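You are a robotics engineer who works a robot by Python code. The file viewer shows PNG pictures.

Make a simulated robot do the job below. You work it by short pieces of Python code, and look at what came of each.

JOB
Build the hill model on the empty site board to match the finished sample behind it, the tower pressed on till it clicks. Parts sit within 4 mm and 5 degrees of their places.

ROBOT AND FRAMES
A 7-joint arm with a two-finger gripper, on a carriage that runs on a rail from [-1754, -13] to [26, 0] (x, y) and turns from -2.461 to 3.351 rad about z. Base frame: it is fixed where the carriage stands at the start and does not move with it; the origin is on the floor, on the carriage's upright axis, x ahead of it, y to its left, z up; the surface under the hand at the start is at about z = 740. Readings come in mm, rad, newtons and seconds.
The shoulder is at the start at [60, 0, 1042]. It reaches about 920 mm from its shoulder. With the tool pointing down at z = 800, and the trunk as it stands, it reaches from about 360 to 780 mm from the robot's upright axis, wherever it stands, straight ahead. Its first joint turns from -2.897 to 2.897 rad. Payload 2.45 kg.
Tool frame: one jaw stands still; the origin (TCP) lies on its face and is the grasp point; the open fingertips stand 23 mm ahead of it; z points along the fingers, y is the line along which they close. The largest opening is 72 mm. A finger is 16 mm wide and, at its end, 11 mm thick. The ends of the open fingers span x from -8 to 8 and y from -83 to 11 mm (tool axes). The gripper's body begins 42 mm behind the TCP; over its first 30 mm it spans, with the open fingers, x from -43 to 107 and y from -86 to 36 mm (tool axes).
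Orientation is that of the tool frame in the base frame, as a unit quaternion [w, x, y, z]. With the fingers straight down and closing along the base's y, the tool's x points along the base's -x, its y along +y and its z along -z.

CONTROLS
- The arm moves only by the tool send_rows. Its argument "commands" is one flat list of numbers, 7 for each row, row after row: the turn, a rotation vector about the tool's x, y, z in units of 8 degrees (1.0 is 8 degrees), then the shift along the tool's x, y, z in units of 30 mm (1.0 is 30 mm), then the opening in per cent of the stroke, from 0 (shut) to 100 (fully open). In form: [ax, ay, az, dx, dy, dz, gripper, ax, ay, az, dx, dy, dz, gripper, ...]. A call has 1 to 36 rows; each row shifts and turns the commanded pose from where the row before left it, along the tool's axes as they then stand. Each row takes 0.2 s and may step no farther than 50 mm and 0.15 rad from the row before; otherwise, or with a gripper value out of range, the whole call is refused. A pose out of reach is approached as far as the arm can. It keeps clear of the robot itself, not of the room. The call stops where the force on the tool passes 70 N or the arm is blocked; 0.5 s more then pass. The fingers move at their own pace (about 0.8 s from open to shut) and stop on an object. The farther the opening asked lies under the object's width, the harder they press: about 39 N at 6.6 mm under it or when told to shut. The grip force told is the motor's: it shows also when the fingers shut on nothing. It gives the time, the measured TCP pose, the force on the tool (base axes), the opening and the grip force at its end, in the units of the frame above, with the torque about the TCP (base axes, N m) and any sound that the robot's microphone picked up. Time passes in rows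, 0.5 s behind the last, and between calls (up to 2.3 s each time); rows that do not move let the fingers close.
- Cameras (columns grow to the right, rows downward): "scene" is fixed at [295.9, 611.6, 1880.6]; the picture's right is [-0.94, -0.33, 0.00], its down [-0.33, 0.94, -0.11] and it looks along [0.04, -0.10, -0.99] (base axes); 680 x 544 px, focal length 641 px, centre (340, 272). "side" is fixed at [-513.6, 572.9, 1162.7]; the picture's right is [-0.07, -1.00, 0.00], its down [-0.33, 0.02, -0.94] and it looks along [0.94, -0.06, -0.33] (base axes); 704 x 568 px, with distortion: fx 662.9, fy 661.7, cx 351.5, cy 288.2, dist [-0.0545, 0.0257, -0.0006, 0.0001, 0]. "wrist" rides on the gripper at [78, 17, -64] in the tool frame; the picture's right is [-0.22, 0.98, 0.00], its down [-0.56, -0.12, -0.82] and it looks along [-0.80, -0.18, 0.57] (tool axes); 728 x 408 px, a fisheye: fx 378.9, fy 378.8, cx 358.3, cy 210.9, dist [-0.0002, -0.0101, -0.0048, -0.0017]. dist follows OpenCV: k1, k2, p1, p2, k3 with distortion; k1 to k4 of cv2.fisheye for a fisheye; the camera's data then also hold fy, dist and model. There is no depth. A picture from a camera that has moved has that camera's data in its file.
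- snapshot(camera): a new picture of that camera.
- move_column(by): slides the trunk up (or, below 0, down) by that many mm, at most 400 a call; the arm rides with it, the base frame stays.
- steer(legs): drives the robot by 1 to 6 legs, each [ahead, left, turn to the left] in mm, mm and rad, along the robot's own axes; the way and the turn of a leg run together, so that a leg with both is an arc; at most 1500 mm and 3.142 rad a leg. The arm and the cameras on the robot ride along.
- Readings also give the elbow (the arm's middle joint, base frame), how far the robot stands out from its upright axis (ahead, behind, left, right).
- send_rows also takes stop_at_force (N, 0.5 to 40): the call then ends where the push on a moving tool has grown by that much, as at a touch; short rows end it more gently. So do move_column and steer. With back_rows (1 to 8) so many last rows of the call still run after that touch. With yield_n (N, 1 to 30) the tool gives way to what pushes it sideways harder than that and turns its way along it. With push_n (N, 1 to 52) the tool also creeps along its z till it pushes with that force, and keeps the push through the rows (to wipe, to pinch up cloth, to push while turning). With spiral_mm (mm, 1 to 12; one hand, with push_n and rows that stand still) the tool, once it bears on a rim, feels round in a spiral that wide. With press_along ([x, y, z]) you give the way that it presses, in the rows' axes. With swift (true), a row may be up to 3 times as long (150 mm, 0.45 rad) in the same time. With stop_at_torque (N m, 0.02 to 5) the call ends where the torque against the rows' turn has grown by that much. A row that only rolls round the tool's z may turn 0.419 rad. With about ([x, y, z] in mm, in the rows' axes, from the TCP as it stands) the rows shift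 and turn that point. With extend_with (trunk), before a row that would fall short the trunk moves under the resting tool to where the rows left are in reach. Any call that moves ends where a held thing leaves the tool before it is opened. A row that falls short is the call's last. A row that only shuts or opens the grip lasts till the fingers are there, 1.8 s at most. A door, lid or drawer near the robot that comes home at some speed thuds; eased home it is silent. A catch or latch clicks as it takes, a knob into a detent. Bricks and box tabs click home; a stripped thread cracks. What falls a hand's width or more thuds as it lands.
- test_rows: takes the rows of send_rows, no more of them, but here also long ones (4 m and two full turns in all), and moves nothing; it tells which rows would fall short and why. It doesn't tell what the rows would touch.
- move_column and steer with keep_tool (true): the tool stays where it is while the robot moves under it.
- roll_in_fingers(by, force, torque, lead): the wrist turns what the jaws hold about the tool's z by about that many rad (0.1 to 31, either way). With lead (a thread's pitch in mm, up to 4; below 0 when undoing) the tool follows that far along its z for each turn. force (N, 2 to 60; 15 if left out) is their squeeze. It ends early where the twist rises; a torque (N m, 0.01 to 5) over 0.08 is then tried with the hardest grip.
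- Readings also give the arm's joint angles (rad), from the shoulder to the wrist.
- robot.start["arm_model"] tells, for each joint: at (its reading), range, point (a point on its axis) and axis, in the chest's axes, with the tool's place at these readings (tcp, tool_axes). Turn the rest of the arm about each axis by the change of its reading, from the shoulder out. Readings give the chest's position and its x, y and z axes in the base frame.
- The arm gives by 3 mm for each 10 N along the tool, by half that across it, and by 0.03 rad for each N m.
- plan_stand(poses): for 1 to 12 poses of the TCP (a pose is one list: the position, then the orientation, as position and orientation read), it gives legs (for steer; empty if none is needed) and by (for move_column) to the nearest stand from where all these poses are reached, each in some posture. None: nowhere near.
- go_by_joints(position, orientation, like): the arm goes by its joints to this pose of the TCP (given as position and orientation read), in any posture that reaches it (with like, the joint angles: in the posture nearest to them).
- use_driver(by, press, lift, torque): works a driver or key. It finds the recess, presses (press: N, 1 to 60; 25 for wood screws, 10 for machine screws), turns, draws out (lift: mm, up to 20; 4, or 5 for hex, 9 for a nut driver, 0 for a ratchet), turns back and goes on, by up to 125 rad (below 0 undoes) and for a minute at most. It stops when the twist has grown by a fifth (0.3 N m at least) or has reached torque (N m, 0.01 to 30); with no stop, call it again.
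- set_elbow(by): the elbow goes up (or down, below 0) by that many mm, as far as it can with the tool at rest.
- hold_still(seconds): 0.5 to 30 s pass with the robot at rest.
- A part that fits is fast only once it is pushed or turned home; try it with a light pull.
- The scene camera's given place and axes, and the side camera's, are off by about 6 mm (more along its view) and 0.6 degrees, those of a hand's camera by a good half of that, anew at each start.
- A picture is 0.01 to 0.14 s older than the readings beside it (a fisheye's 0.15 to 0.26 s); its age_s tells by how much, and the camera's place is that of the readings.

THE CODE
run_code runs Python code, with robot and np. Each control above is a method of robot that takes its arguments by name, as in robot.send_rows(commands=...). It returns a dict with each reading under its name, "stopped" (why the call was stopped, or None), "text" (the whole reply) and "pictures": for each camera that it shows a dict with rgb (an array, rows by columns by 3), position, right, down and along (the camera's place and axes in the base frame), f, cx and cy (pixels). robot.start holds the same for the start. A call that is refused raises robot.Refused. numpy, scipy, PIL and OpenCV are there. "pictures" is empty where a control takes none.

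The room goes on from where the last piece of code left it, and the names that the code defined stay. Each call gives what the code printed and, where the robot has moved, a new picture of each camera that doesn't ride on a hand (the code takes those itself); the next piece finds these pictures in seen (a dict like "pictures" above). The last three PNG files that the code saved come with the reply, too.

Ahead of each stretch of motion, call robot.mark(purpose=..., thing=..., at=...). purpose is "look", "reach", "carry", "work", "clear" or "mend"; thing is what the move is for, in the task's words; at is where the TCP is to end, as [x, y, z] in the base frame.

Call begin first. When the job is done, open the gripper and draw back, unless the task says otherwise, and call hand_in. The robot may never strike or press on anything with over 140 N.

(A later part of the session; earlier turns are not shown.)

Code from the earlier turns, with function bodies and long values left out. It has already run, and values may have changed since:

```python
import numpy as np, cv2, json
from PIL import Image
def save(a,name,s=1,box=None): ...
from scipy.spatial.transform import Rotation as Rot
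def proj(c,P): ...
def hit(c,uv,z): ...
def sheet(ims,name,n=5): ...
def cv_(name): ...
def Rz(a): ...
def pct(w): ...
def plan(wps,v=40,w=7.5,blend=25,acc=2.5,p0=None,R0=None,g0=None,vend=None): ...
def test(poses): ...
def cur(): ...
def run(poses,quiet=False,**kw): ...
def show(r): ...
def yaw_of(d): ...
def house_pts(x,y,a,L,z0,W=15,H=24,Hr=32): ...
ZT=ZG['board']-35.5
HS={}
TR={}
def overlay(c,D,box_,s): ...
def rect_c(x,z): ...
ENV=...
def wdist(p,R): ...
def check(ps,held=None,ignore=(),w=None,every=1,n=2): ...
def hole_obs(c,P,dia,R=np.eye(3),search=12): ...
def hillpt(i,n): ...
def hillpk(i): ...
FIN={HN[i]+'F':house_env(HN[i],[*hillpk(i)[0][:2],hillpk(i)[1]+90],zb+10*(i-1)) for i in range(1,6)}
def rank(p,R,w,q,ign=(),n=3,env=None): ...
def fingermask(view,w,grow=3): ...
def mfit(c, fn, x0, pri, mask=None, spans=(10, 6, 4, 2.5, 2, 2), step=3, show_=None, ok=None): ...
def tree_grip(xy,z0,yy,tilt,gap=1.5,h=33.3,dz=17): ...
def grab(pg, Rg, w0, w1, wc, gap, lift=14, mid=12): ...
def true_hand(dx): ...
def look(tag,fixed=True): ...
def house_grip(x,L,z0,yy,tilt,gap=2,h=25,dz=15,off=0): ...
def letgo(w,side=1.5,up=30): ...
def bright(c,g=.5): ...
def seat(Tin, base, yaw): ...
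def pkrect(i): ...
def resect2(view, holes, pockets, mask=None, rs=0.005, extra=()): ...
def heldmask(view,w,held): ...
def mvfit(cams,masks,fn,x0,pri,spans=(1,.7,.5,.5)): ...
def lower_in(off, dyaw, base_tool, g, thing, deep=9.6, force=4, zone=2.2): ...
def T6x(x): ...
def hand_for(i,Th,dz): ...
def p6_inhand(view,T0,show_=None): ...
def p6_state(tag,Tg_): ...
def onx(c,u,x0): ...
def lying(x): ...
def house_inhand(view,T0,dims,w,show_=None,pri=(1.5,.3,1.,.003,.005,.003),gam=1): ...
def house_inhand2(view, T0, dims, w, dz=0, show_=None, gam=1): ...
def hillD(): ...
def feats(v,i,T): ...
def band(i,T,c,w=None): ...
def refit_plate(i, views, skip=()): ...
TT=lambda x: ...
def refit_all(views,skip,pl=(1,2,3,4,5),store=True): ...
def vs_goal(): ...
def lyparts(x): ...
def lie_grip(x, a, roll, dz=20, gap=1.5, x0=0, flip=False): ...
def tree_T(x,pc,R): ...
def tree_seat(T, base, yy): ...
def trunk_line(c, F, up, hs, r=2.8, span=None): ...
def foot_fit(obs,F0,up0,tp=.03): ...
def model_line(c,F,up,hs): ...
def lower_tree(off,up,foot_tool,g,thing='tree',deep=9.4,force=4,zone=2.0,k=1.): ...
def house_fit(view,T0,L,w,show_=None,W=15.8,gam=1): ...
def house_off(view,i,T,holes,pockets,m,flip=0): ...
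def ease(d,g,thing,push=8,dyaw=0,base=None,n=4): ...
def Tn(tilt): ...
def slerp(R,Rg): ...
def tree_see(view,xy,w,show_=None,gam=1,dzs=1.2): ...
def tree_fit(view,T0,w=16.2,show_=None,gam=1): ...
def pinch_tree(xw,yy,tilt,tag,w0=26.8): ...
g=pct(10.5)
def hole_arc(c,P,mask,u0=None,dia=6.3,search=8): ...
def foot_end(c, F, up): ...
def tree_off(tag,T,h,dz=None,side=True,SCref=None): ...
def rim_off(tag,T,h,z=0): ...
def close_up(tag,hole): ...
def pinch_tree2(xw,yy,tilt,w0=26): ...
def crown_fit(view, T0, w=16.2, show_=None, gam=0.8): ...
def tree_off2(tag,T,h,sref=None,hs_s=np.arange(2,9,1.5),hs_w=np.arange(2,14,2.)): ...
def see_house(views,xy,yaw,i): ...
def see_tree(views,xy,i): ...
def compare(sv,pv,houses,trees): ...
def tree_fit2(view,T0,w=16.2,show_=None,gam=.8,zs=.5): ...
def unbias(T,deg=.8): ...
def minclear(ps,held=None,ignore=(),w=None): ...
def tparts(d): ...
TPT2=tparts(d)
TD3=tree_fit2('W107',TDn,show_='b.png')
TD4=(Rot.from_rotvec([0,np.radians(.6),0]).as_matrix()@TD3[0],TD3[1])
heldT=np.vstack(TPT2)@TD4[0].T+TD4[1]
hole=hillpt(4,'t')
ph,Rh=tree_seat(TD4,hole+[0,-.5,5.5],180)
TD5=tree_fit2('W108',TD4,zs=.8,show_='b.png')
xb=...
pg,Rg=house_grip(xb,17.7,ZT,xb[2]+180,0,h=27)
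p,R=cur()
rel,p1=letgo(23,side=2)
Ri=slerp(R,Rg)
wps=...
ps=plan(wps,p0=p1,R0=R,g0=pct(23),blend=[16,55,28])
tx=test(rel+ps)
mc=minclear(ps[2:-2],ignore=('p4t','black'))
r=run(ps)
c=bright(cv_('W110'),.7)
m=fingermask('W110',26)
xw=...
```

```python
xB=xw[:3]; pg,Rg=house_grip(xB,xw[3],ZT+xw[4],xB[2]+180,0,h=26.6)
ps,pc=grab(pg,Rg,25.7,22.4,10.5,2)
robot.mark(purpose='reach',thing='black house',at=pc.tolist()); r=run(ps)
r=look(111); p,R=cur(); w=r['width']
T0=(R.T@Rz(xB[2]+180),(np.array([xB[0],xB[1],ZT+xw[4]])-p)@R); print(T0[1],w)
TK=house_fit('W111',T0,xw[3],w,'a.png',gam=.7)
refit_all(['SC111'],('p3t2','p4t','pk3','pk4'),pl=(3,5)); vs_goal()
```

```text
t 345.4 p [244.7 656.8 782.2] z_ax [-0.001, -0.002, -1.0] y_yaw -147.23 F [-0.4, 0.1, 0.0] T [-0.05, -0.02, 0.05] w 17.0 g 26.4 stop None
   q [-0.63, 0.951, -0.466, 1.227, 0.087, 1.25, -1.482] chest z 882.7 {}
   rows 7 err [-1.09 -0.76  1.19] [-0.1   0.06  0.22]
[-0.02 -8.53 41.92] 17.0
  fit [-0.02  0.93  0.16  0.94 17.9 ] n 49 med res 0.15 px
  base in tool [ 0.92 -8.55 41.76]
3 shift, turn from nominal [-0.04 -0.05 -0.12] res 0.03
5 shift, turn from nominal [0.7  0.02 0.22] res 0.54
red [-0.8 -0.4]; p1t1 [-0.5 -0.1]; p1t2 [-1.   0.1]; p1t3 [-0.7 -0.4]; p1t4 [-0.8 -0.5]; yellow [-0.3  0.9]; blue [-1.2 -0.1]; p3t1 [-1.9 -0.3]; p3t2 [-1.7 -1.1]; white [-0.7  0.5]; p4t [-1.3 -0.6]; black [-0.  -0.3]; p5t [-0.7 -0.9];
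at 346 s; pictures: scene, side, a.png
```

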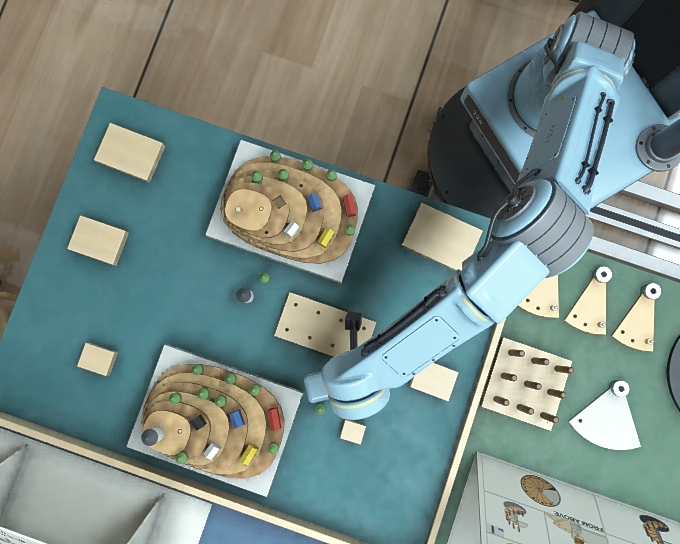

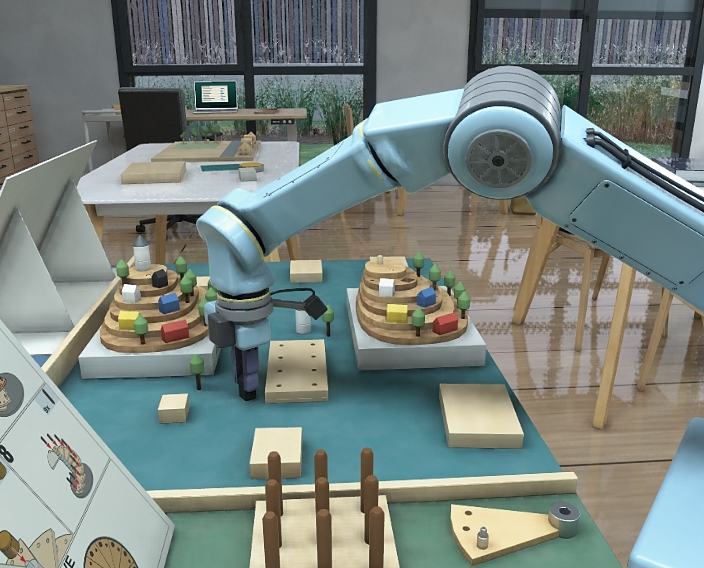

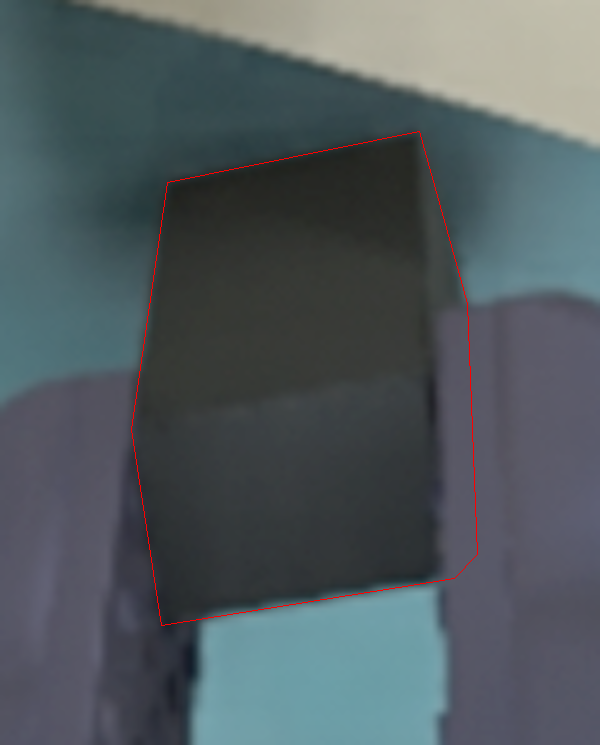

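```python
TK=(TK[0]@Rz(-.4),TK[1]+[.2,0,0]); heldK=house_pts(0,0,0,17.9,0,15.8,25.3,34.3)@TK[0].T+TK[1]; ENV.pop('black',None)
c_,n_=hillpk(5); ph,Rh=seat(TK,c_+[-.5,.3,5],n_+90); print(ph,yaw_of(Rh[:,1]))
p,R=cur(); g=pct(10.5); Ri=slerp(R,Rh)
wps=[(p+[2,-2,44],R,g,24),(np.array([345,550,905.]),Ri(.5),g,44),(ph+[-10,11,40],Rh,g,40),(ph,Rh,g,14)]
ps=plan(wps,blend=[22,50,18]); check(ps,held=heldK,w=17,n=2); tx=test(ps); mc=minclear(ps[1:-3],heldK,w=17); print(tx,mc); assert mc>14 and tx.startswith('every')
robot.mark(purpose='carry',thing='black house',at=(ph-[0,0,15]).tolist()); r=run(ps)
look(112); m=heldmask('W112',17,heldK)
Image.fromarray(overlay(bright(cv_('W112'),.7),hillD(),np.array([0,0,728,408]),2)).save('b.png')
```

```text
[451.9  431.56 872.3 ] 144.310710858582
0 [246. 657. 795.] d 645 [-0.63  0.93 -0.47  1.22  0.07  1.28 -1.48  0.  ] [(10.5, 'held', 'rack'), (12.8, 'held', 'table')]
1 [248. 655. 816.] d 647 [-0.63  0.91 -0.48  1.21  0.04  1.33 -1.49  0.  ] [(20.3, 'held', 'rack'), (34.5, 'held', 'table')]
2 [257. 645. 833.] d 644 [-0.63  0.88 -0.5   1.22  0.04  1.35 -1.47  0.  ] [(35.2, 'held', 'rack')]
3 [277. 624. 849.] d 634 [-0.62  0.83 -0.54  1.28  0.05  1.35 -1.41  0.  ] []
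4 [297. 602. 866.] d 626 [-0.61  0.79 -0.58  1.32  0.05  1.37 -1.36  0.  ] []
5 [318. 579. 883.] d 619 [-0.59  0.75 -0.63  1.36  0.06  1.39 -1.3   0.  ] []
6 [339. 556. 897.] d 613 [-0.57  0.72 -0.67  1.39  0.06  1.41 -1.24  0.  ] []
7 [359. 534. 905.] d 607 [-0.56  0.7  -0.71  1.42  0.07  1.42 -1.19  0.  ] []
8 [380. 512. 908.] d 601 [-0.53  0.69 -0.75  1.45  0.08  1.41 -1.13  0.  ] [(44.7, 'held', 'whiteF')]
9 [400. 489. 909.] d 595 [-0.51  0.69 -0.79  1.47  0.1   1.41 -1.08  0.  ] [(29.2, 'held', 'whiteF')]
10 [421. 466. 911.] d 591 [-0.48  0.69 -0.83  1.49  0.12  1.41 -1.03  0.  ] [(28.4, 'held', 'whiteF'), (41.3, 'held', 'h6')]
11 [437. 448. 911.] d 589 [-0.45  0.69 -0.85  1.5   0.14  1.42 -0.99  0.  ] [(31.3, 'held', 'whiteF'), (34.9, 'held', 'h6')]
12 [443. 442. 904.] d 586 [-0.44  0.7  -0.86  1.52  0.15  1.4  -0.98  0.  ] [(27.6, 'held', 'h6'), (30.2, 'held', 'whiteF')]
13 [447. 437. 894.] d 582 [-0.43  0.71 -0.85  1.54  0.18  1.37 -0.99  0.  ] [(16.8, 'held', 'h6'), (23.2, 'held', 'pinS')]
14 [450. 434. 881.] d 578 [-0.42  0.72 -0.85  1.55  0.2   1.34 -1.    0.  ] [(5.1, 'held', 'h6'), (13.6, 'held', 'h5')]
15 [452. 432. 872.] d 575 [-0.41  0.73 -0.84  1.57  0.22  1.31 -1.    0.  ] [(3.8, 'held', 'h6'), (5.0, 'held', 'h5')]
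every row is in reach 20.3
t 349.5 p [451.6 430.3 872.8] z_ax [-0.002, -0.001, -1.0] y_yaw 144.51 F [0.3, 0.9, 1.0] T [-0.01, -0.01, -0.01] w 17.0 g 25.8 stop None
   q [-0.412, 0.733, -0.848, 1.564, 0.222, 1.321, -1.014] chest z 883.3 {}
   rows 16 err [-0.3  -1.26  0.5 ] [-0.06  0.07  0.2 ]
at 350 s; pictures: scene, side, b.png
```

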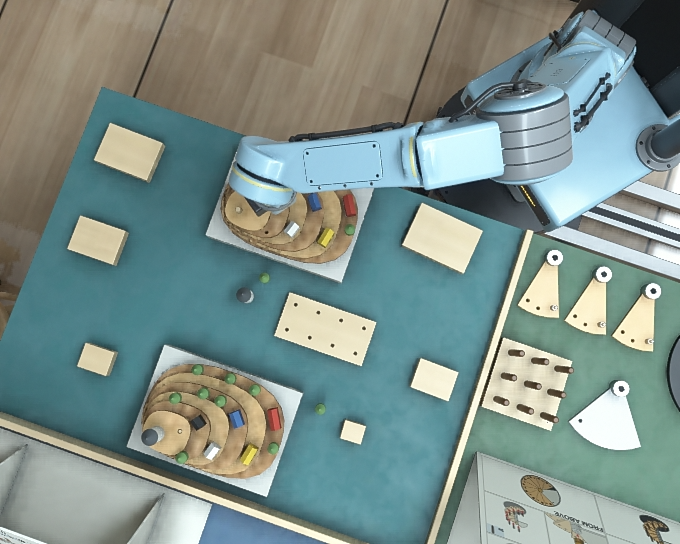

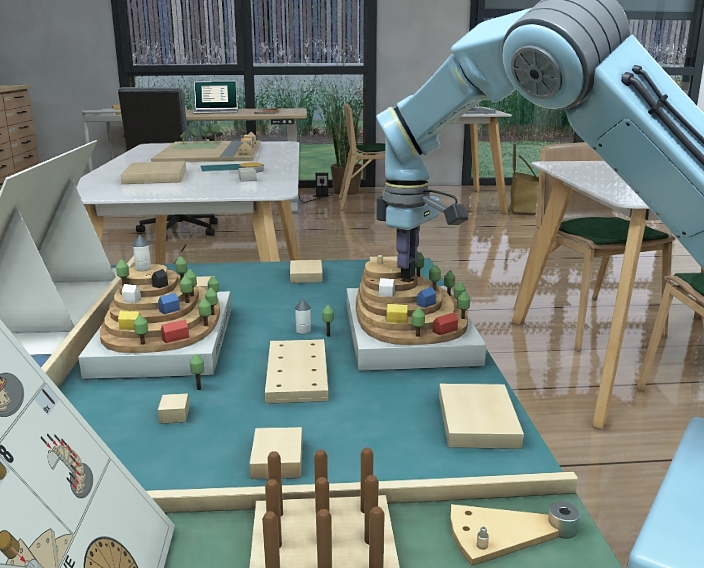

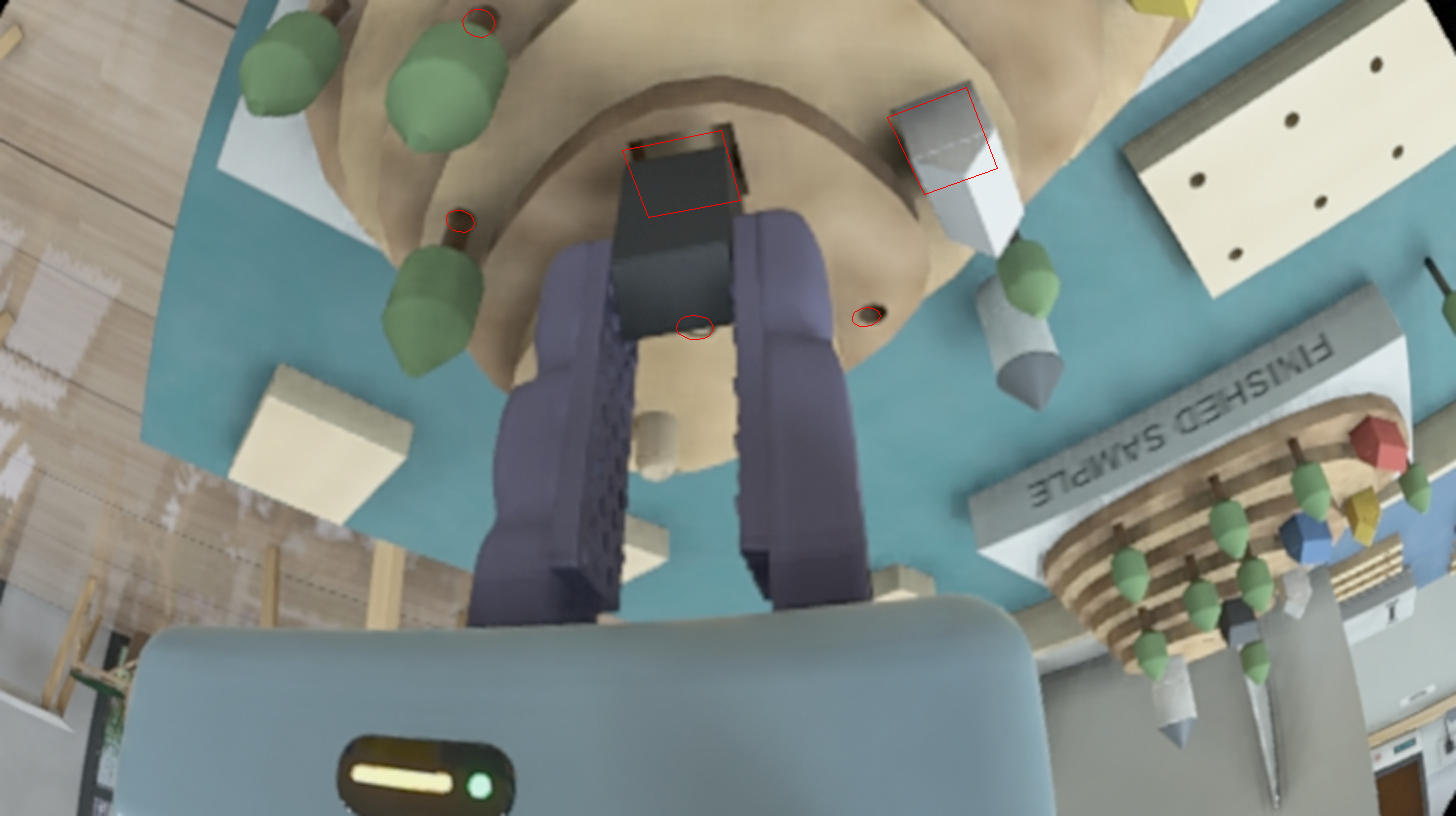

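```python
TK2=house_fit('W112',TK,17.9,17,gam=.7)
cw=bright(cv_('W112'),.7); save(cw['rgb'],'a.png',12,[300,50,390,115])
cs=cv_('SD112'); u=proj(cs,hillpk(5)[0])[0].astype(int); bx=np.array([u[0]-18,u[1]-24,u[0]+18,u[1]+10]); p,R=cur()
D={'pk':rect_c(*pkrect(5)),'h':heldK@R.T+p}
sheet([overlay(bright(cs,.7),D,bx,13),overlay(bright(cs,.7),{},bx,13),overlay(bright(cv_('SD111'),.7),{'pk':D['pk']},bx,13)],'b.png',3)
print(proj(cw,rect_c(*pkrect(5))))
```

```text
fit [ 0.1  -0.    0.16 -0.95 18.14] n 50 med res 0.16 px
  base in tool [ 1.11 -8.45 41.61]
[[310.86  74.61]
 [323.69 108.27]
 [369.68  99.97]
 [360.22  64.72]]
at 350 s; pictures: a.png, b.png
```

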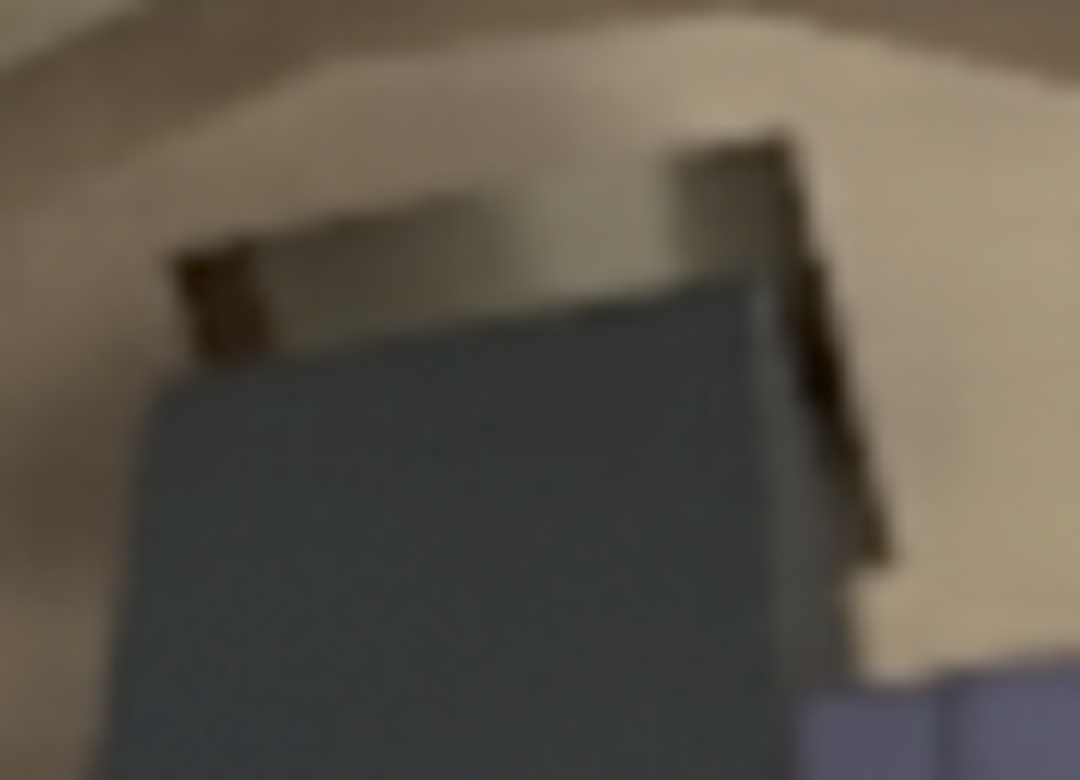

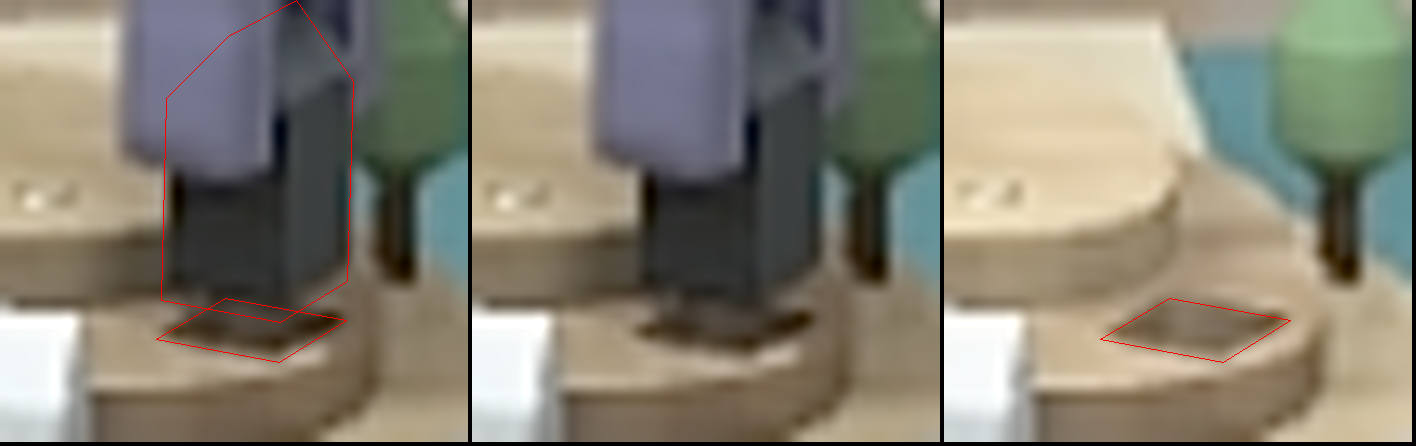

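```python
Uc=np.array([[166,255],[897,563],[790,127]])/12+[299.5,49.5]; x0,z0=pkrect(5); p,R=cur(); b0=p+R@(TK[1]-[.2,0,0])
for dz in(-2,-1,0):
    H=hit(cw,Uc,z0-dz); ctr=(H[0]+H[1])/2; print(dz,'size %.1f x %.1f'%(np.linalg.norm(H[2]-H[0]),np.linalg.norm(H[1]-H[2])),'yaw %.1f %.1f'%(yaw_of(H[2]-H[0]),yaw_of(H[1]-H[2])+90),'off',(b0-ctr).round(2))
print('house yaw',yaw_of((R@TK[0])[:,0]),yaw_of((R@TK2[0])[:,0]),'model',x0[4]+90)
uh=hole_obs(cw,hillpt(5,'t'),6.3); 
for dz in(-2,-1,0): print(dz,(hit(cw,uh,z0-dz)[0]-(hit(cw,Uc[:2],z0-dz).mean(0))).round(2),(hillpt(5,'t')-hillpk(5)[0]).round(2))
# side: across offset of house and pocket
e=np.cross(b0-np.array(cs['position']),[0,0,1.]); e/=np.linalg.norm(e)
xs=mfit(bright(cs,.7),lambda x:[house_pts(*(b0+e*x[0])[:2],x0[4]+90,17.9,b0[2]+x[1],15.8,25.3,34.3)],np.zeros(2),np.array([2,2.]),spans=(2,1.5,1.5),step=1,ok=lambda k,X,u:X[2]<b0[2]+14)
xp=mfit(cv_('SD111'),lambda x:[rect_c(np.array([*(x0[:2]+e[:2]*x[0]),x0[2]+x[2],x0[3]+x[2],x0[4]]),z0+x[1])],np.zeros(3),np.array([2,2.,1]),spans=(1.5,1.2,1.2),step=1)
print('across',e.round(2),(b0-hillpk(5)[0])@e+xs[0]-xp[0],'height',b0[2]-z0+xs[1]-xp[1])
```

```text
-2 size 18.5 x 16.3 yaw 145.2 144.3 off [2.8  1.1  3.16]
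-1 size 18.6 x 16.5 yaw 145.2 144.3 off [2.23 0.64 4.16]
0 size 18.8 x 16.6 yaw 145.2 144.3 off [1.67 0.19 5.16]
house yaw 144.86181617981953 143.91446723995088 model 144.79640926250488
-2 [ 2.39 54.09  0.  ] [ 2.   54.67 -0.03]
-1 [ 2.41 54.58  0.  ] [ 2.   54.67 -0.03]
0 [ 2.43 55.06  0.  ] [ 2.   54.67 -0.03]
  fit [0.36 1.35] n 31 med res 0.16 px
  fit [0.36 0.47 0.12] n 30 med res 0.17 px
across [-0.15 -0.99  0.  ] 0.01889779024153343 height 6.033898915645761
at 350 s; pictures: none, as the robot has not moved
```

```python
r=lower_in([1.3,-.05,5.7],.3,TK[1],g,'black house',force=7)
r=look(113); show(r); p,R=cur(); print(p+R@TK[1]-hillpk(5)[0])
save(bright(cv_('W113'),.7)['rgb'],'a.png',10,[295,55,395,130])
```

```text
t 352.1 p [451.5 430.5 857.8] z_ax [-0.003, 0.001, -1.0] y_yaw 144.51 F [2.9, 1.3, 1.0] T [0.08, -0.11, 0.05] w 17.0 g 25.9 stop None
   q [-0.408, 0.749, -0.836, 1.588, 0.255, 1.274, -1.012] chest z 883.3 {}
   rows 9 err [ 1.03 -0.67  0.64] [ 0.06  0.1  -0.16]
   short by 0.6392488561338041
t 352.6 p [451.4 430.5 857.7] z_ax [0.002, 0.001, -1.0] y_yaw 144.51 F [2.6, 1.1, 2.0] T [0.05, -0.07, 0.0] w 17.0 g 26.8 stop None
   q [-0.41, 0.747, -0.836, 1.59, 0.255, 1.272, -1.011] chest z 883.3 {'mean force': [2.4, 1.53, 2.26]}
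[-1.66 -0.23 -9.98]
at 353 s; pictures: scene, side, a.png
```

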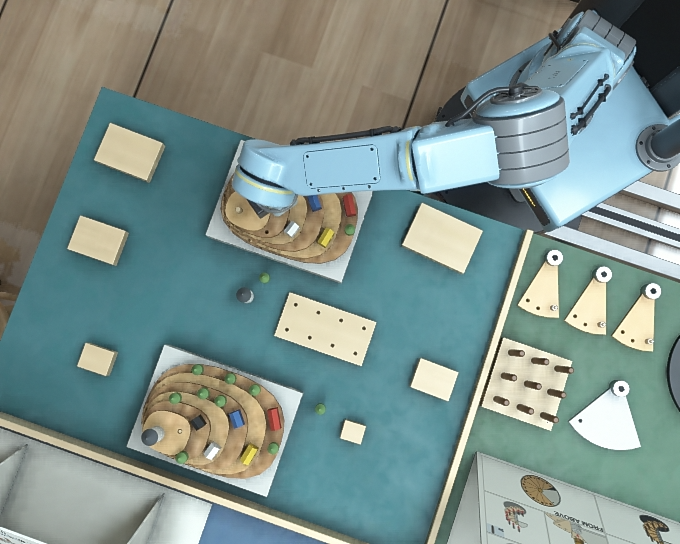

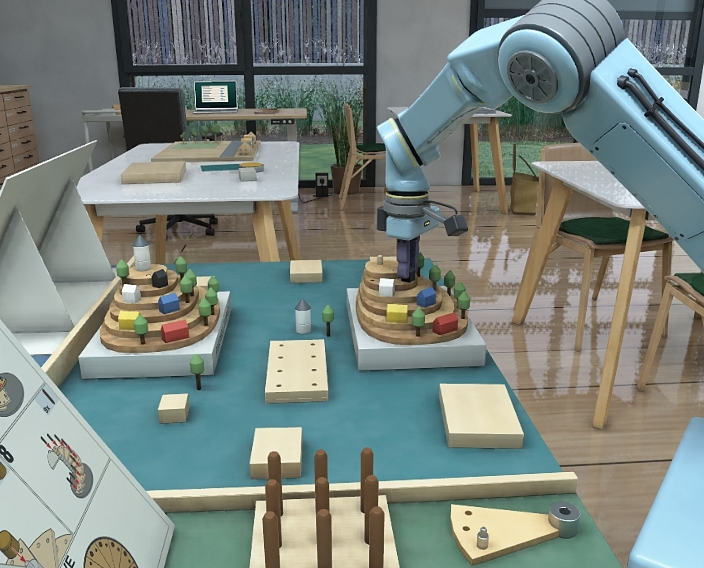

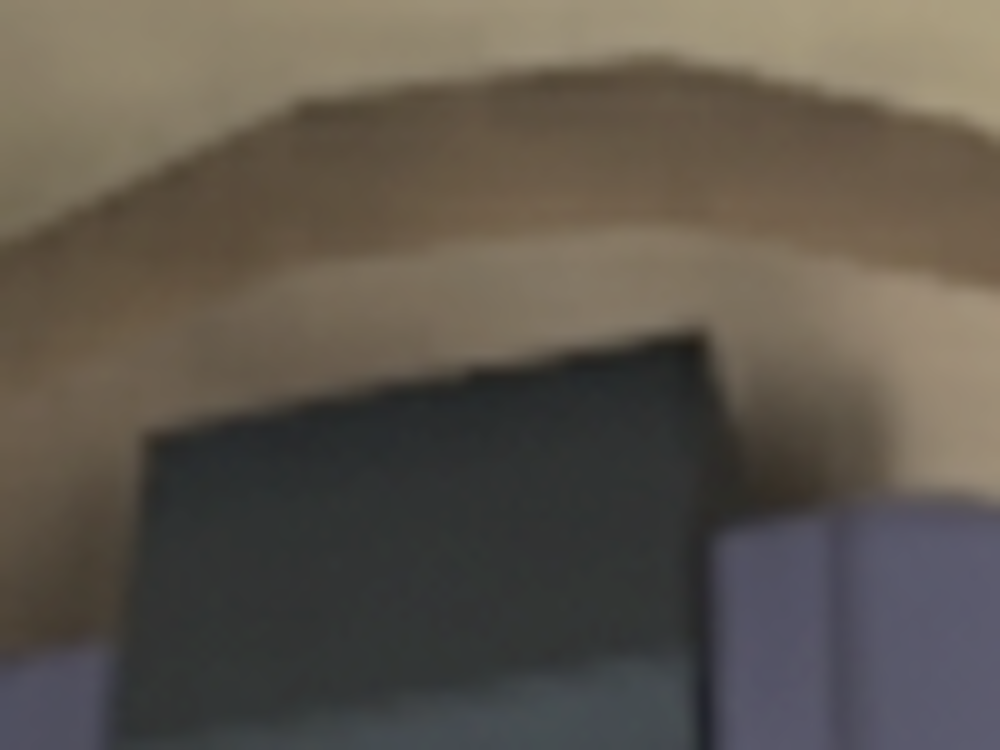

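```python
ENV['blackF']=FIN['blackF']
for yy in(105,115,125):
  for tilt in(0,4,7):
    p_,R_=tree_grip(TR['E'],ZT,yy,tilt,gap=2,h=32.8); print(yy,tilt,'d %.0f / %.0f'%(wdist(p_,R_),wdist(p_+[0,0,20],R_)),rank(p_,R_,26,None,('tE','table'),2))
for yy in(40,50,60,70,80,90,100,110,225,240,255,270,285):
    p_,R_=tree_seat(Tn(5),hillpt(3,'t1')-[0,0,10],yy); print(yy,rank(p_+R_[:,1]*2,R_,23,None,('h3',),4))
```

```text
105 0 d 729 / 732 [(22.0, 'mov', 'sample'), (30.1, 'dark', 'sh1')]
105 4 d 722 / 724 [(21.6, 'mov', 'sample'), (30.9, 'fix', 'sample')]
105 7 d 716 / 719 [(21.3, 'mov', 'sample'), (30.6, 'fix', 'sample')]
115 0 d 728 / 731 [(18.0, 'mov', 'sample'), (30.5, 'fix', 'b6')]
115 4 d 719 / 722 [(17.6, 'mov', 'sample'), (30.8, 'fix', 'b6')]
115 7 d 712 / 715 [(17.3, 'mov', 'sample'), (31.0, 'fix', 'b6')]
125 0 d 727 / 730 [(14.5, 'mov', 'sample'), (28.1, 'fix', 'b6')]
125 4 d 716 / 719 [(14.2, 'mov', 'sample'), (28.3, 'fix', 'b6')]
125 7 d 708 / 711 [(14.0, 'mov', 'sample'), (28.5, 'fix', 'b6')]
40 [(4.7, 'fix', 'p3t2'), (6.6, 'fix', 'h4'), (11.3, 'fix', 'h5'), (12.5, 'mov', 'p1t2')]
50 [(6.6, 'fix', 'h4'), (8.0, 'fix', 'p3t2'), (9.1, 'mov', 'p1t2'), (11.2, 'fix', 'h5')]
60 [(6.6, 'fix', 'h4'), (6.6, 'mov', 'p1t2'), (10.5, 'fix', 'p3t2'), (11.9, 'fix', 'h5')]
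70 [(5.7, 'mov', 'p1t2'), (6.6, 'fix', 'h4'), (11.6, 'fix', 'blueF'), (12.2, 'fix', 'h5')]
80 [(5.9, 'mov', 'p1t2'), (6.6, 'fix', 'h4'), (10.1, 'fix', 'blueF'), (11.1, 'fix', 'h5')]
90 [(5.8, 'mov', 'p1t2'), (6.6, 'fix', 'h4'), (8.4, 'fix', 'blueF'), (10.9, 'fix', 'h5')]
100 [(5.4, 'mov', 'p1t2'), (6.1, 'fix', 'blueF'), (6.6, 'fix', 'h4'), (11.4, 'fix', 'h5')]
110 [(4.0, 'fix', 'blueF'), (4.5, 'mov', 'p1t2'), (6.9, 'fix', 'h4'), (10.8, 'mov', 'p3t2')]
225 [(6.1, 'mov', 'p3t2'), (6.6, 'mov', 'h4'), (8.2, 'mov', 'h5'), (11.3, 'fix', 'p1t2')]
240 [(6.6, 'mov', 'h4'), (7.9, 'fix', 'p1t2'), (9.1, 'mov', 'h5'), (9.9, 'mov', 'p3t2')]
255 [(6.6, 'fix', 'p1t2'), (6.6, 'mov', 'h4'), (8.8, 'mov', 'h5'), (10.0, 'mov', 'blueF')]
270 [(6.6, 'mov', 'h4'), (7.4, 'mov', 'blueF'), (7.8, 'fix', 'p1t2'), (8.6, 'mov', 'h5')]
285 [(4.8, 'mov', 'blueF'), (6.6, 'mov', 'h4'), (7.7, 'fix', 'p1t2'), (11.4, 'mov', 'h5')]
at 353 s; pictures: none, as the robot has not moved
```

```python
pg,Rg=tree_grip(TR['E'],ZT,108,4,gap=2.5,h=32.8)
p,R=cur(); rel,p1=letgo(23.5,side=2); Ri=slerp(R,Rg)
wps=[(p1+[0,0,38],R,pct(23.5),22),(np.array([365,570,895.]),Ri(.5),pct(26),46),(pg+[4,-10,64],Rg,pct(26),44),(pg+[0,0,20],Rg,pct(26),18)]
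ps=plan(wps,p0=p1,R0=R,g0=pct(23.5),blend=[14,55,24]); check(rel+ps,n=2); tx=test(rel+ps); print(tx)
mc=minclear(ps[2:-2],ignore=('blackF','tE')); print(mc); assert mc>14 and tx.startswith('every')
robot.mark(purpose='clear',thing='black house',at=p1.tolist()); r=run(rel,quiet=True)
robot.mark(purpose='reach',thing='tree',at=pg.tolist()); r=run(ps)
look(114); xw=tree_see('W114',TR['E'],26,'b.png'); print(xw[:2]-TR['E'][:2])
```

```text
0 [450. 431. 857.] d 569 [-0.41  0.75 -0.84  1.59  0.25  1.28 -1.01  0.  ] [(1.1, 'fix', 'blackF'), (1.9, 'mov', 'blackF')]
1 [449. 432. 857.] d 569 [-0.42  0.75 -0.84  1.59  0.25  1.27 -1.01  0.  ] [(2.5, 'fix', 'blackF'), (3.7, 'mov', 'h6')]
2 [449. 432. 871.] d 573 [-0.42  0.73 -0.84  1.57  0.22  1.31 -1.01  0.  ] [(2.5, 'fix', 'blackF'), (4.0, 'mov', 'blackF')]
3 [448. 434. 890.] d 579 [-0.43  0.71 -0.86  1.55  0.19  1.36 -1.    0.  ] [(16.6, 'mov', 'blackF'), (17.0, 'fix', 'blackF')]
4 [437. 453. 895.] d 586 [-0.47  0.72 -0.87  1.52  0.19  1.39 -0.93  0.  ] [(21.7, 'mov', 'blackF'), (31.7, 'fix', 'whiteF')]
5 [415. 488. 895.] d 596 [-0.53  0.76 -0.9   1.47  0.21  1.42 -0.79  0.  ] [(31.7, 'mov', 'whiteF'), (34.7, 'fix', 'whiteF')]
6 [392. 526. 895.] d 610 [-0.59  0.8  -0.92  1.4   0.23  1.46 -0.65  0.  ] [(37.1, 'mov', 'whiteF')]
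7 [369. 564. 893.] d 627 [-0.64  0.86 -0.94  1.32  0.24  1.51 -0.51  0.  ] []
8 [349. 600. 887.] d 645 [-0.67  0.92 -0.96  1.22  0.26  1.56 -0.38  0.  ] []
9 [329. 636. 878.] d 665 [-0.68  0.99 -0.97  1.1   0.28  1.61 -0.25  0.  ] []
10 [309. 672. 868.] d 686 [-0.68  1.07 -0.98  0.95  0.29  1.69 -0.12  0.  ] []
11 [290. 706. 859.] d 709 [-0.65  1.15 -1.    0.75  0.28  1.78  0.02  0.  ] []
12 [281. 724. 849.] d 720 [-0.62  1.21 -1.    0.61  0.28  1.84  0.1   0.  ] [(33.7, 'fix', 'tE'), (44.3, 'mov', 'tE')]
13 [277. 731. 836.] d 723 [-0.61  1.24 -1.    0.56  0.3   1.84  0.14  0.  ] [(21.2, 'fix', 'tE'), (29.6, 'mov', 'tE')]
14 [275. 735. 820.] d 724 [-0.61  1.27 -0.99  0.56  0.31  1.81  0.16  0.  ] [(7.5, 'fix', 'tE'), (16.6, 'mov', 'tE')]
15 [274. 737. 810.] d 724 [-0.61  1.28 -0.99  0.55  0.33  1.79  0.17  0.  ] [(4.0, 'fix', 'tE'), (8.1, 'mov', 'tE')]
every row is in reach
31.7
t 356.9 p [274.2 737.5 808.9] z_ax [0.063, 0.022, -0.998] y_yaw 108.42 F [-0.4, 0.5, 0.2] T [-0.02, 0.02, 0.0] w 26.0 g 0.0 stop None
   q [-0.607, 1.283, -0.986, 0.55, 0.326, 1.794, 0.161] chest z 883.6 {}
   rows 14 err [-0.23  0.31 -0.9 ] [0.02 0.17 0.42]
  fit [277.42 728.01  -0.68] n 78 med res 0.13 px
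[-1.3  0.2]
at 357 s; pictures: scene, side, b.png
```

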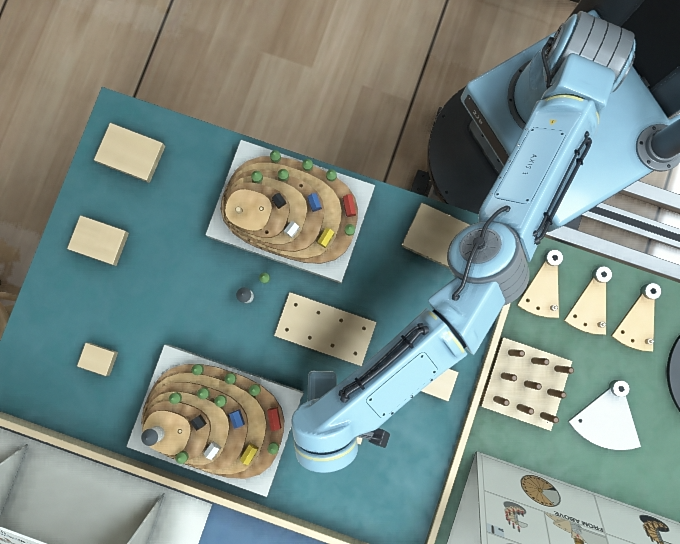

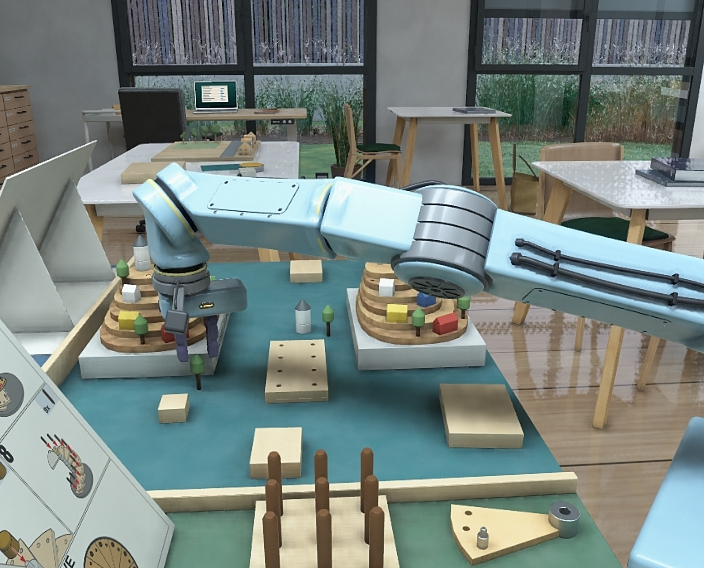

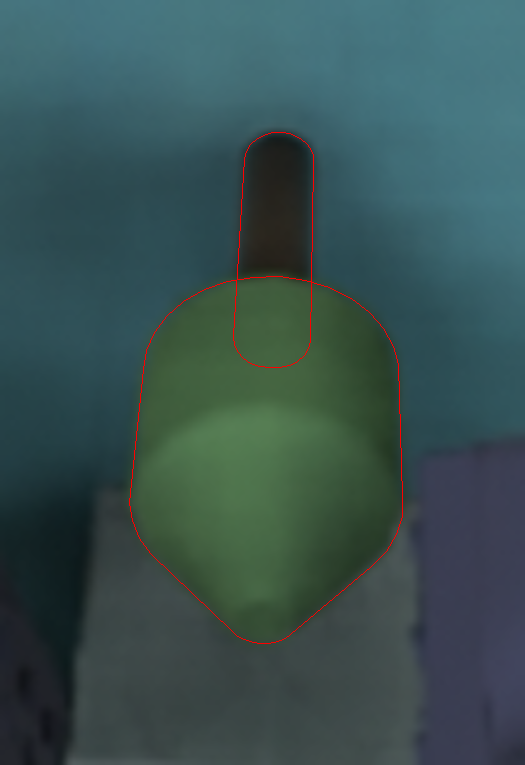

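```python
TE=pinch_tree2(xw,108,4); ENV.pop('tE',None); r=look(115); TE=(TE[0],TE[1]+TE[0]@[0,0,.8]); TE3=tree_fit2('W115',TE,show_='a.png')
heldT=np.vstack(TPT2)@TE3[0].T+TE3[1]
refit_all(['SC115'],('p3t2','pk3','pk5'),pl=(3,5)); hole=hillpt(3,'t1'); p,R=cur(); ph,Rh=tree_seat(TE3,hole+[-.8,.3,5.5],58); Ri=slerp(R,Rh)
wps=[(p+[0,-8,52],R,g,26),(np.array([352,540,905.]),Ri(.5),g,48),(ph+[-6,6,54],Rh,g,42),(ph,Rh,g,15)]
ps=plan(wps,blend=[24,60,20]); check(ps,held=heldT,w=16.4,n=3); tx=test(ps); mc=minclear(ps[1:-3],heldT,w=16.4); print(tx,mc); assert mc>12 and tx.startswith('every')
robot.mark(purpose='carry',thing='tree',at=(ph-[0,0,15]).tolist()); r=run(ps)
look(116); TE5=tree_fit2('W116',TE3,zs=.8,show_='a.png')
Image.fromarray(overlay(bright(cv_('W116'),.7),hillD(),np.array([0,0,728,408]),2)).save('b.png')
```

```text
t 359.6 p [273.4 736.2 790.6] z_ax [0.067, 0.025, -0.997] y_yaw 108.08 F [-0.6, 0.1, 0.6] T [0.01, -0.01, 0.03] w 16.5 g 25.6 stop None
   q [-0.634, 1.288, -0.976, 0.625, 0.358, 1.712, 0.176] chest z 883.6 {}
   rows 7 err [-0.41  0.9   1.48] [ 0.18 -0.03  0.08]
  fit [-1.49 -0.04 -0.76 -0.01 -0.  ] n 60 med res 0.15 px
  foot in tool [ 0.7  -7.91 49.35] was [ 2.31 -8.1  50.1 ] lean [-0.4  -0.22]
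3 shift, turn from nominal [-0.03 -0.04 -0.12] res 0.0
5 shift, turn from nominal [ 0.29 -0.18 -0.31] res 0.09
0 [274. 733. 804.] d 719 [-0.64  1.27 -0.98  0.62  0.34  1.74  0.16  0.  ] [(14.5, 'held', 'table'), (24.8, 'mov', 'sample'), (28.5, 'held', 'sample')]
1 [274. 729. 828.] d 719 [-0.64  1.23 -0.99  0.63  0.31  1.78  0.14  0.  ] [(33.5, 'held', 'sample'), (38.1, 'mov', 'sample'), (38.4, 'held', 'table')]
2 [279. 714. 845.] d 710 [-0.67  1.18 -1.    0.73  0.3   1.77  0.12  0.  ] [(35.4, 'held', 'sample')]
3 [294. 678. 858.] d 685 [-0.72  1.1  -1.03  0.95  0.32  1.68  0.12  0.  ] []
4 [311. 637. 872.] d 658 [-0.76  1.02 -1.07  1.14  0.33  1.62  0.12  0.  ] []
5 [328. 596. 886.] d 634 [-0.78  0.96 -1.11  1.28  0.33  1.59  0.13  0.  ] []
6 [346. 556. 898.] d 612 [-0.79  0.91 -1.16  1.39  0.33  1.56  0.14  0.  ] []
7 [364. 519. 905.] d 594 [-0.78  0.88 -1.2   1.48  0.33  1.54  0.15  0.  ] []
8 [384. 483. 909.] d 578 [-0.76  0.85 -1.24  1.55  0.33  1.53  0.17  0.  ] [(40.3, 'held', 'yellowF'), (41.8, 'held', 'whiteF')]
9 [403. 448. 911.] d 565 [-0.73  0.84 -1.28  1.61  0.34  1.52  0.19  0.  ] [(25.8, 'held', 'whiteF'), (36.2, 'held', 'blueF'), (43.9, 'held', 'blackF')]
10 [422. 415. 913.] d 556 [-0.69  0.83 -1.31  1.65  0.34  1.51  0.2   0.  ] [(35.0, 'held', 'blueF'), (35.3, 'held', 'blackF'), (43.0, 'fix', 'blackF')]
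11 [430. 400. 908.] d 550 [-0.67  0.84 -1.31  1.67  0.35  1.5   0.2   0.  ] [(30.3, 'held', 'blueF'), (36.5, 'held', 'p3t2'), (39.0, 'held', 'blackF')]
12 [434. 395. 899.] d 545 [-0.66  0.85 -1.31  1.69  0.38  1.48  0.2   0.  ] [(24.1, 'held', 'blueF'), (27.8, 'held', 'p3t2'), (34.4, 'held', 'h4')]
13 [435. 394. 884.] d 541 [-0.65  0.87 -1.3   1.71  0.41  1.45  0.19  0.  ] [(17.7, 'held', 'blueF'), (21.2, 'held', 'h4'), (23.2, 'held', 'p3t2')]
14 [437. 392. 870.] d 536 [-0.64  0.88 -1.28  1.73  0.45  1.41  0.18  0.  ] [(10.1, 'held', 'h4'), (15.3, 'held', 'h3'), (16.6, 'fix', 'p3t2')]
15 [438. 391. 860.] d 533 [-0.64  0.9  -1.27  1.74  0.47  1.39  0.18  0.  ] [(5.5, 'held', 'h3'), (8.7, 'held', 'h4'), (12.4, 'fix', 'p3t2')]
every row is in reach 24.1
t 363.8 p [438.  389.8 860.3] z_ax [0.053, -0.046, -0.998] y_yaw 58.04 F [0.3, -0.4, 0.6] T [-0.01, -0.01, -0.01] w 16.5 g 25.7 stop None
   q [-0.639, 0.901, -1.278, 1.744, 0.473, 1.396, 0.175] chest z 883.2 {}
   rows 16 err [ 0.1  -1.14 -0.  ] [-0.35 -0.01  0.04]
  fit [-0.24 -0.06  0.18  0.   -0.  ] n 58 med res 0.34 px
  foot in tool [ 0.37 -7.99 49.53] was [ 0.7  -7.91 49.35] lean [ 0.05 -0.15]
at 364 s; pictures: scene, side, a.png, b.png
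```

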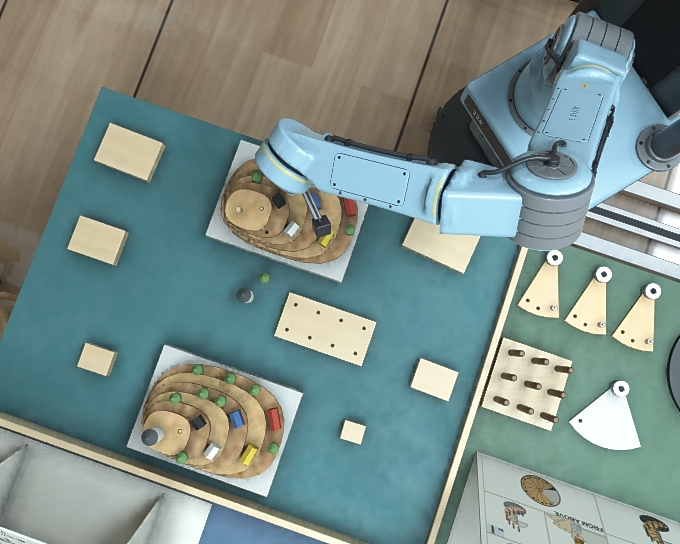

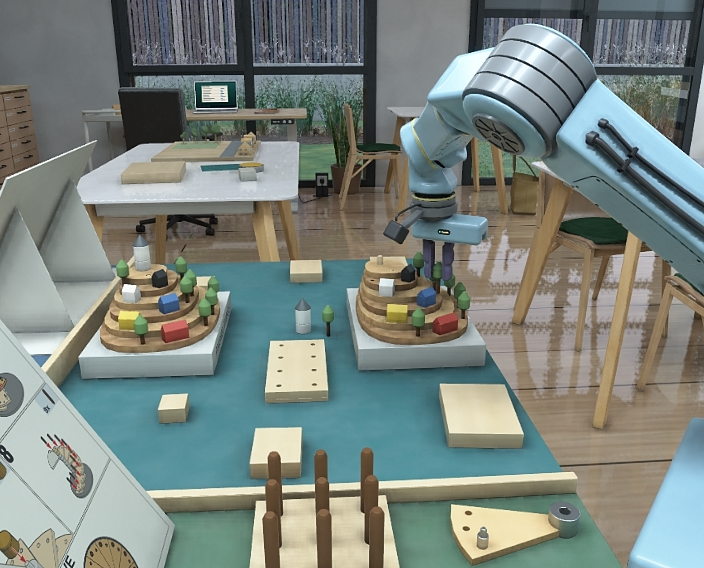

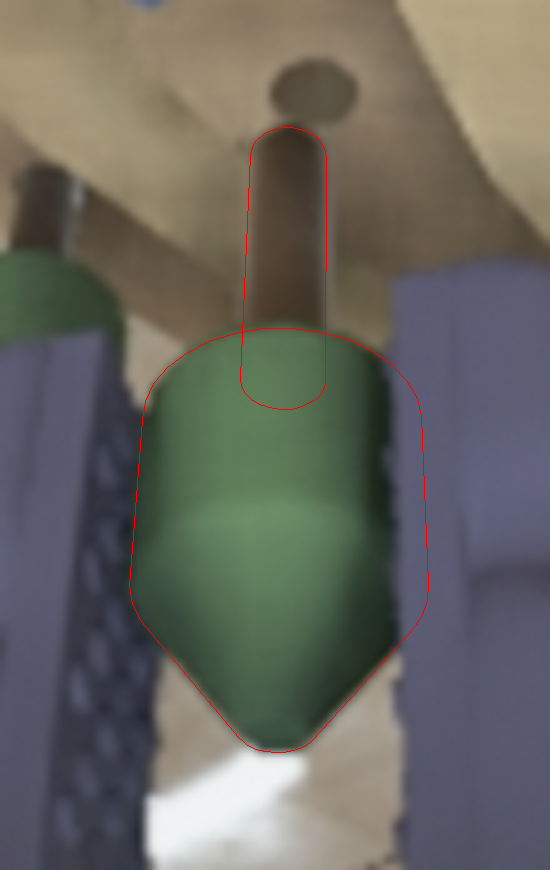

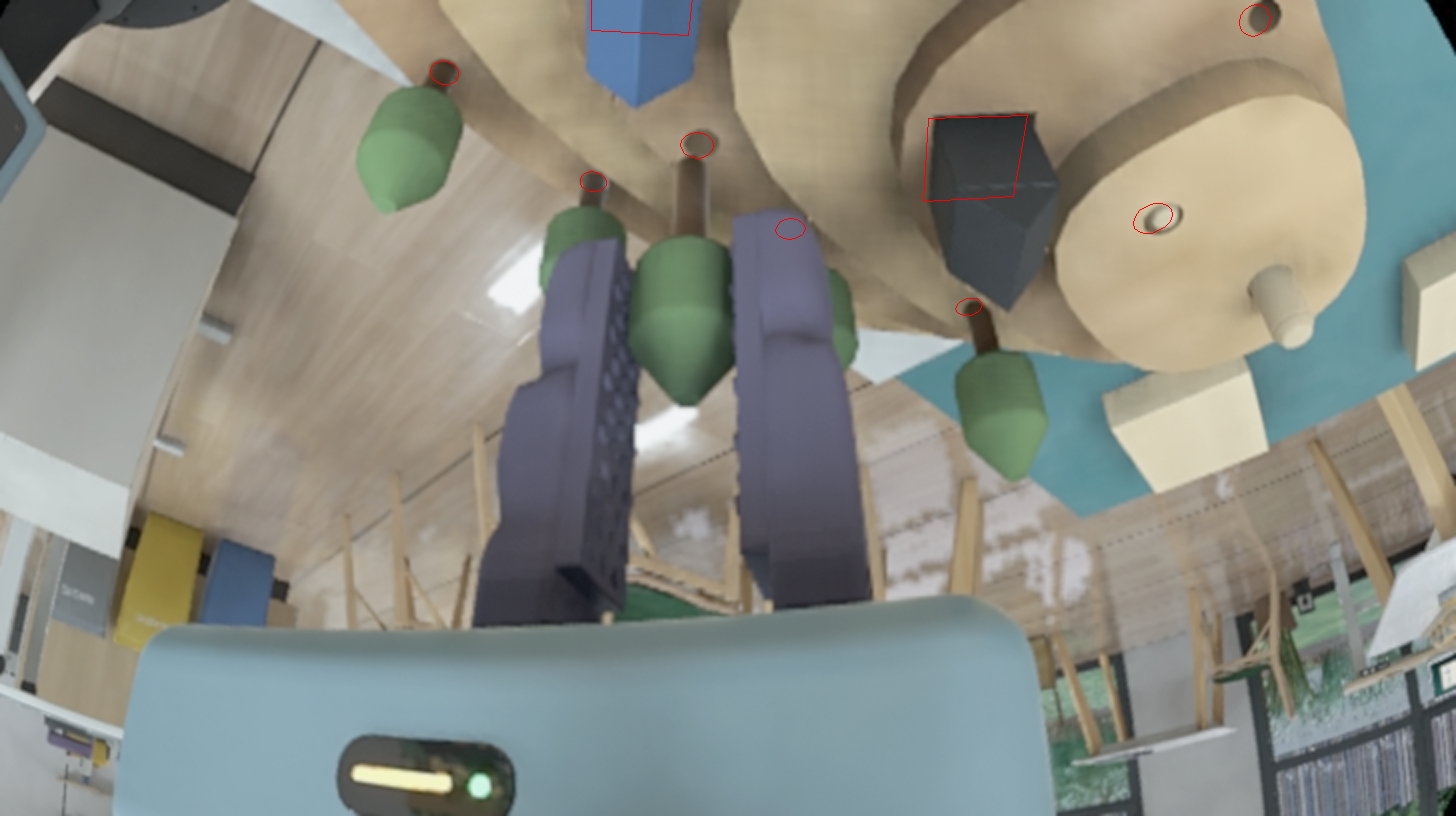

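```python
o=tree_off(116,TE5,(3,'t1'))
m=heldmask('W116',16.5,heldT); dx,c2=resect2('W116',[(3,'t1'),(5,'t')],[5],m); pt,Rt=true_hand(dx); print(pt+Rt@TE5[1]-hole)
```

```text
arc points 28 shift px [ 2.31 -1.38]
   if the hand is -1 higher: off [-0.11 -2.13  4.36]
   if the hand is +0 higher: off [-0.66 -1.56  5.36]
   if the hand is +1 higher: off [-1.21 -0.99  6.36]
   side: across [-0.2  -0.98  0.  ] foot - hole 2.44 (hand picture 1.66) foot end higher by -0.01
  hand off [ 0.53 -1.29 -1.02] [-0.21  0.09 -0.32] holes [-0.4, 0.1, -0.2, 0.2] rims 13 med 0.49
[-0.11 -1.92  4.37]
at 364 s; pictures: a.png
```

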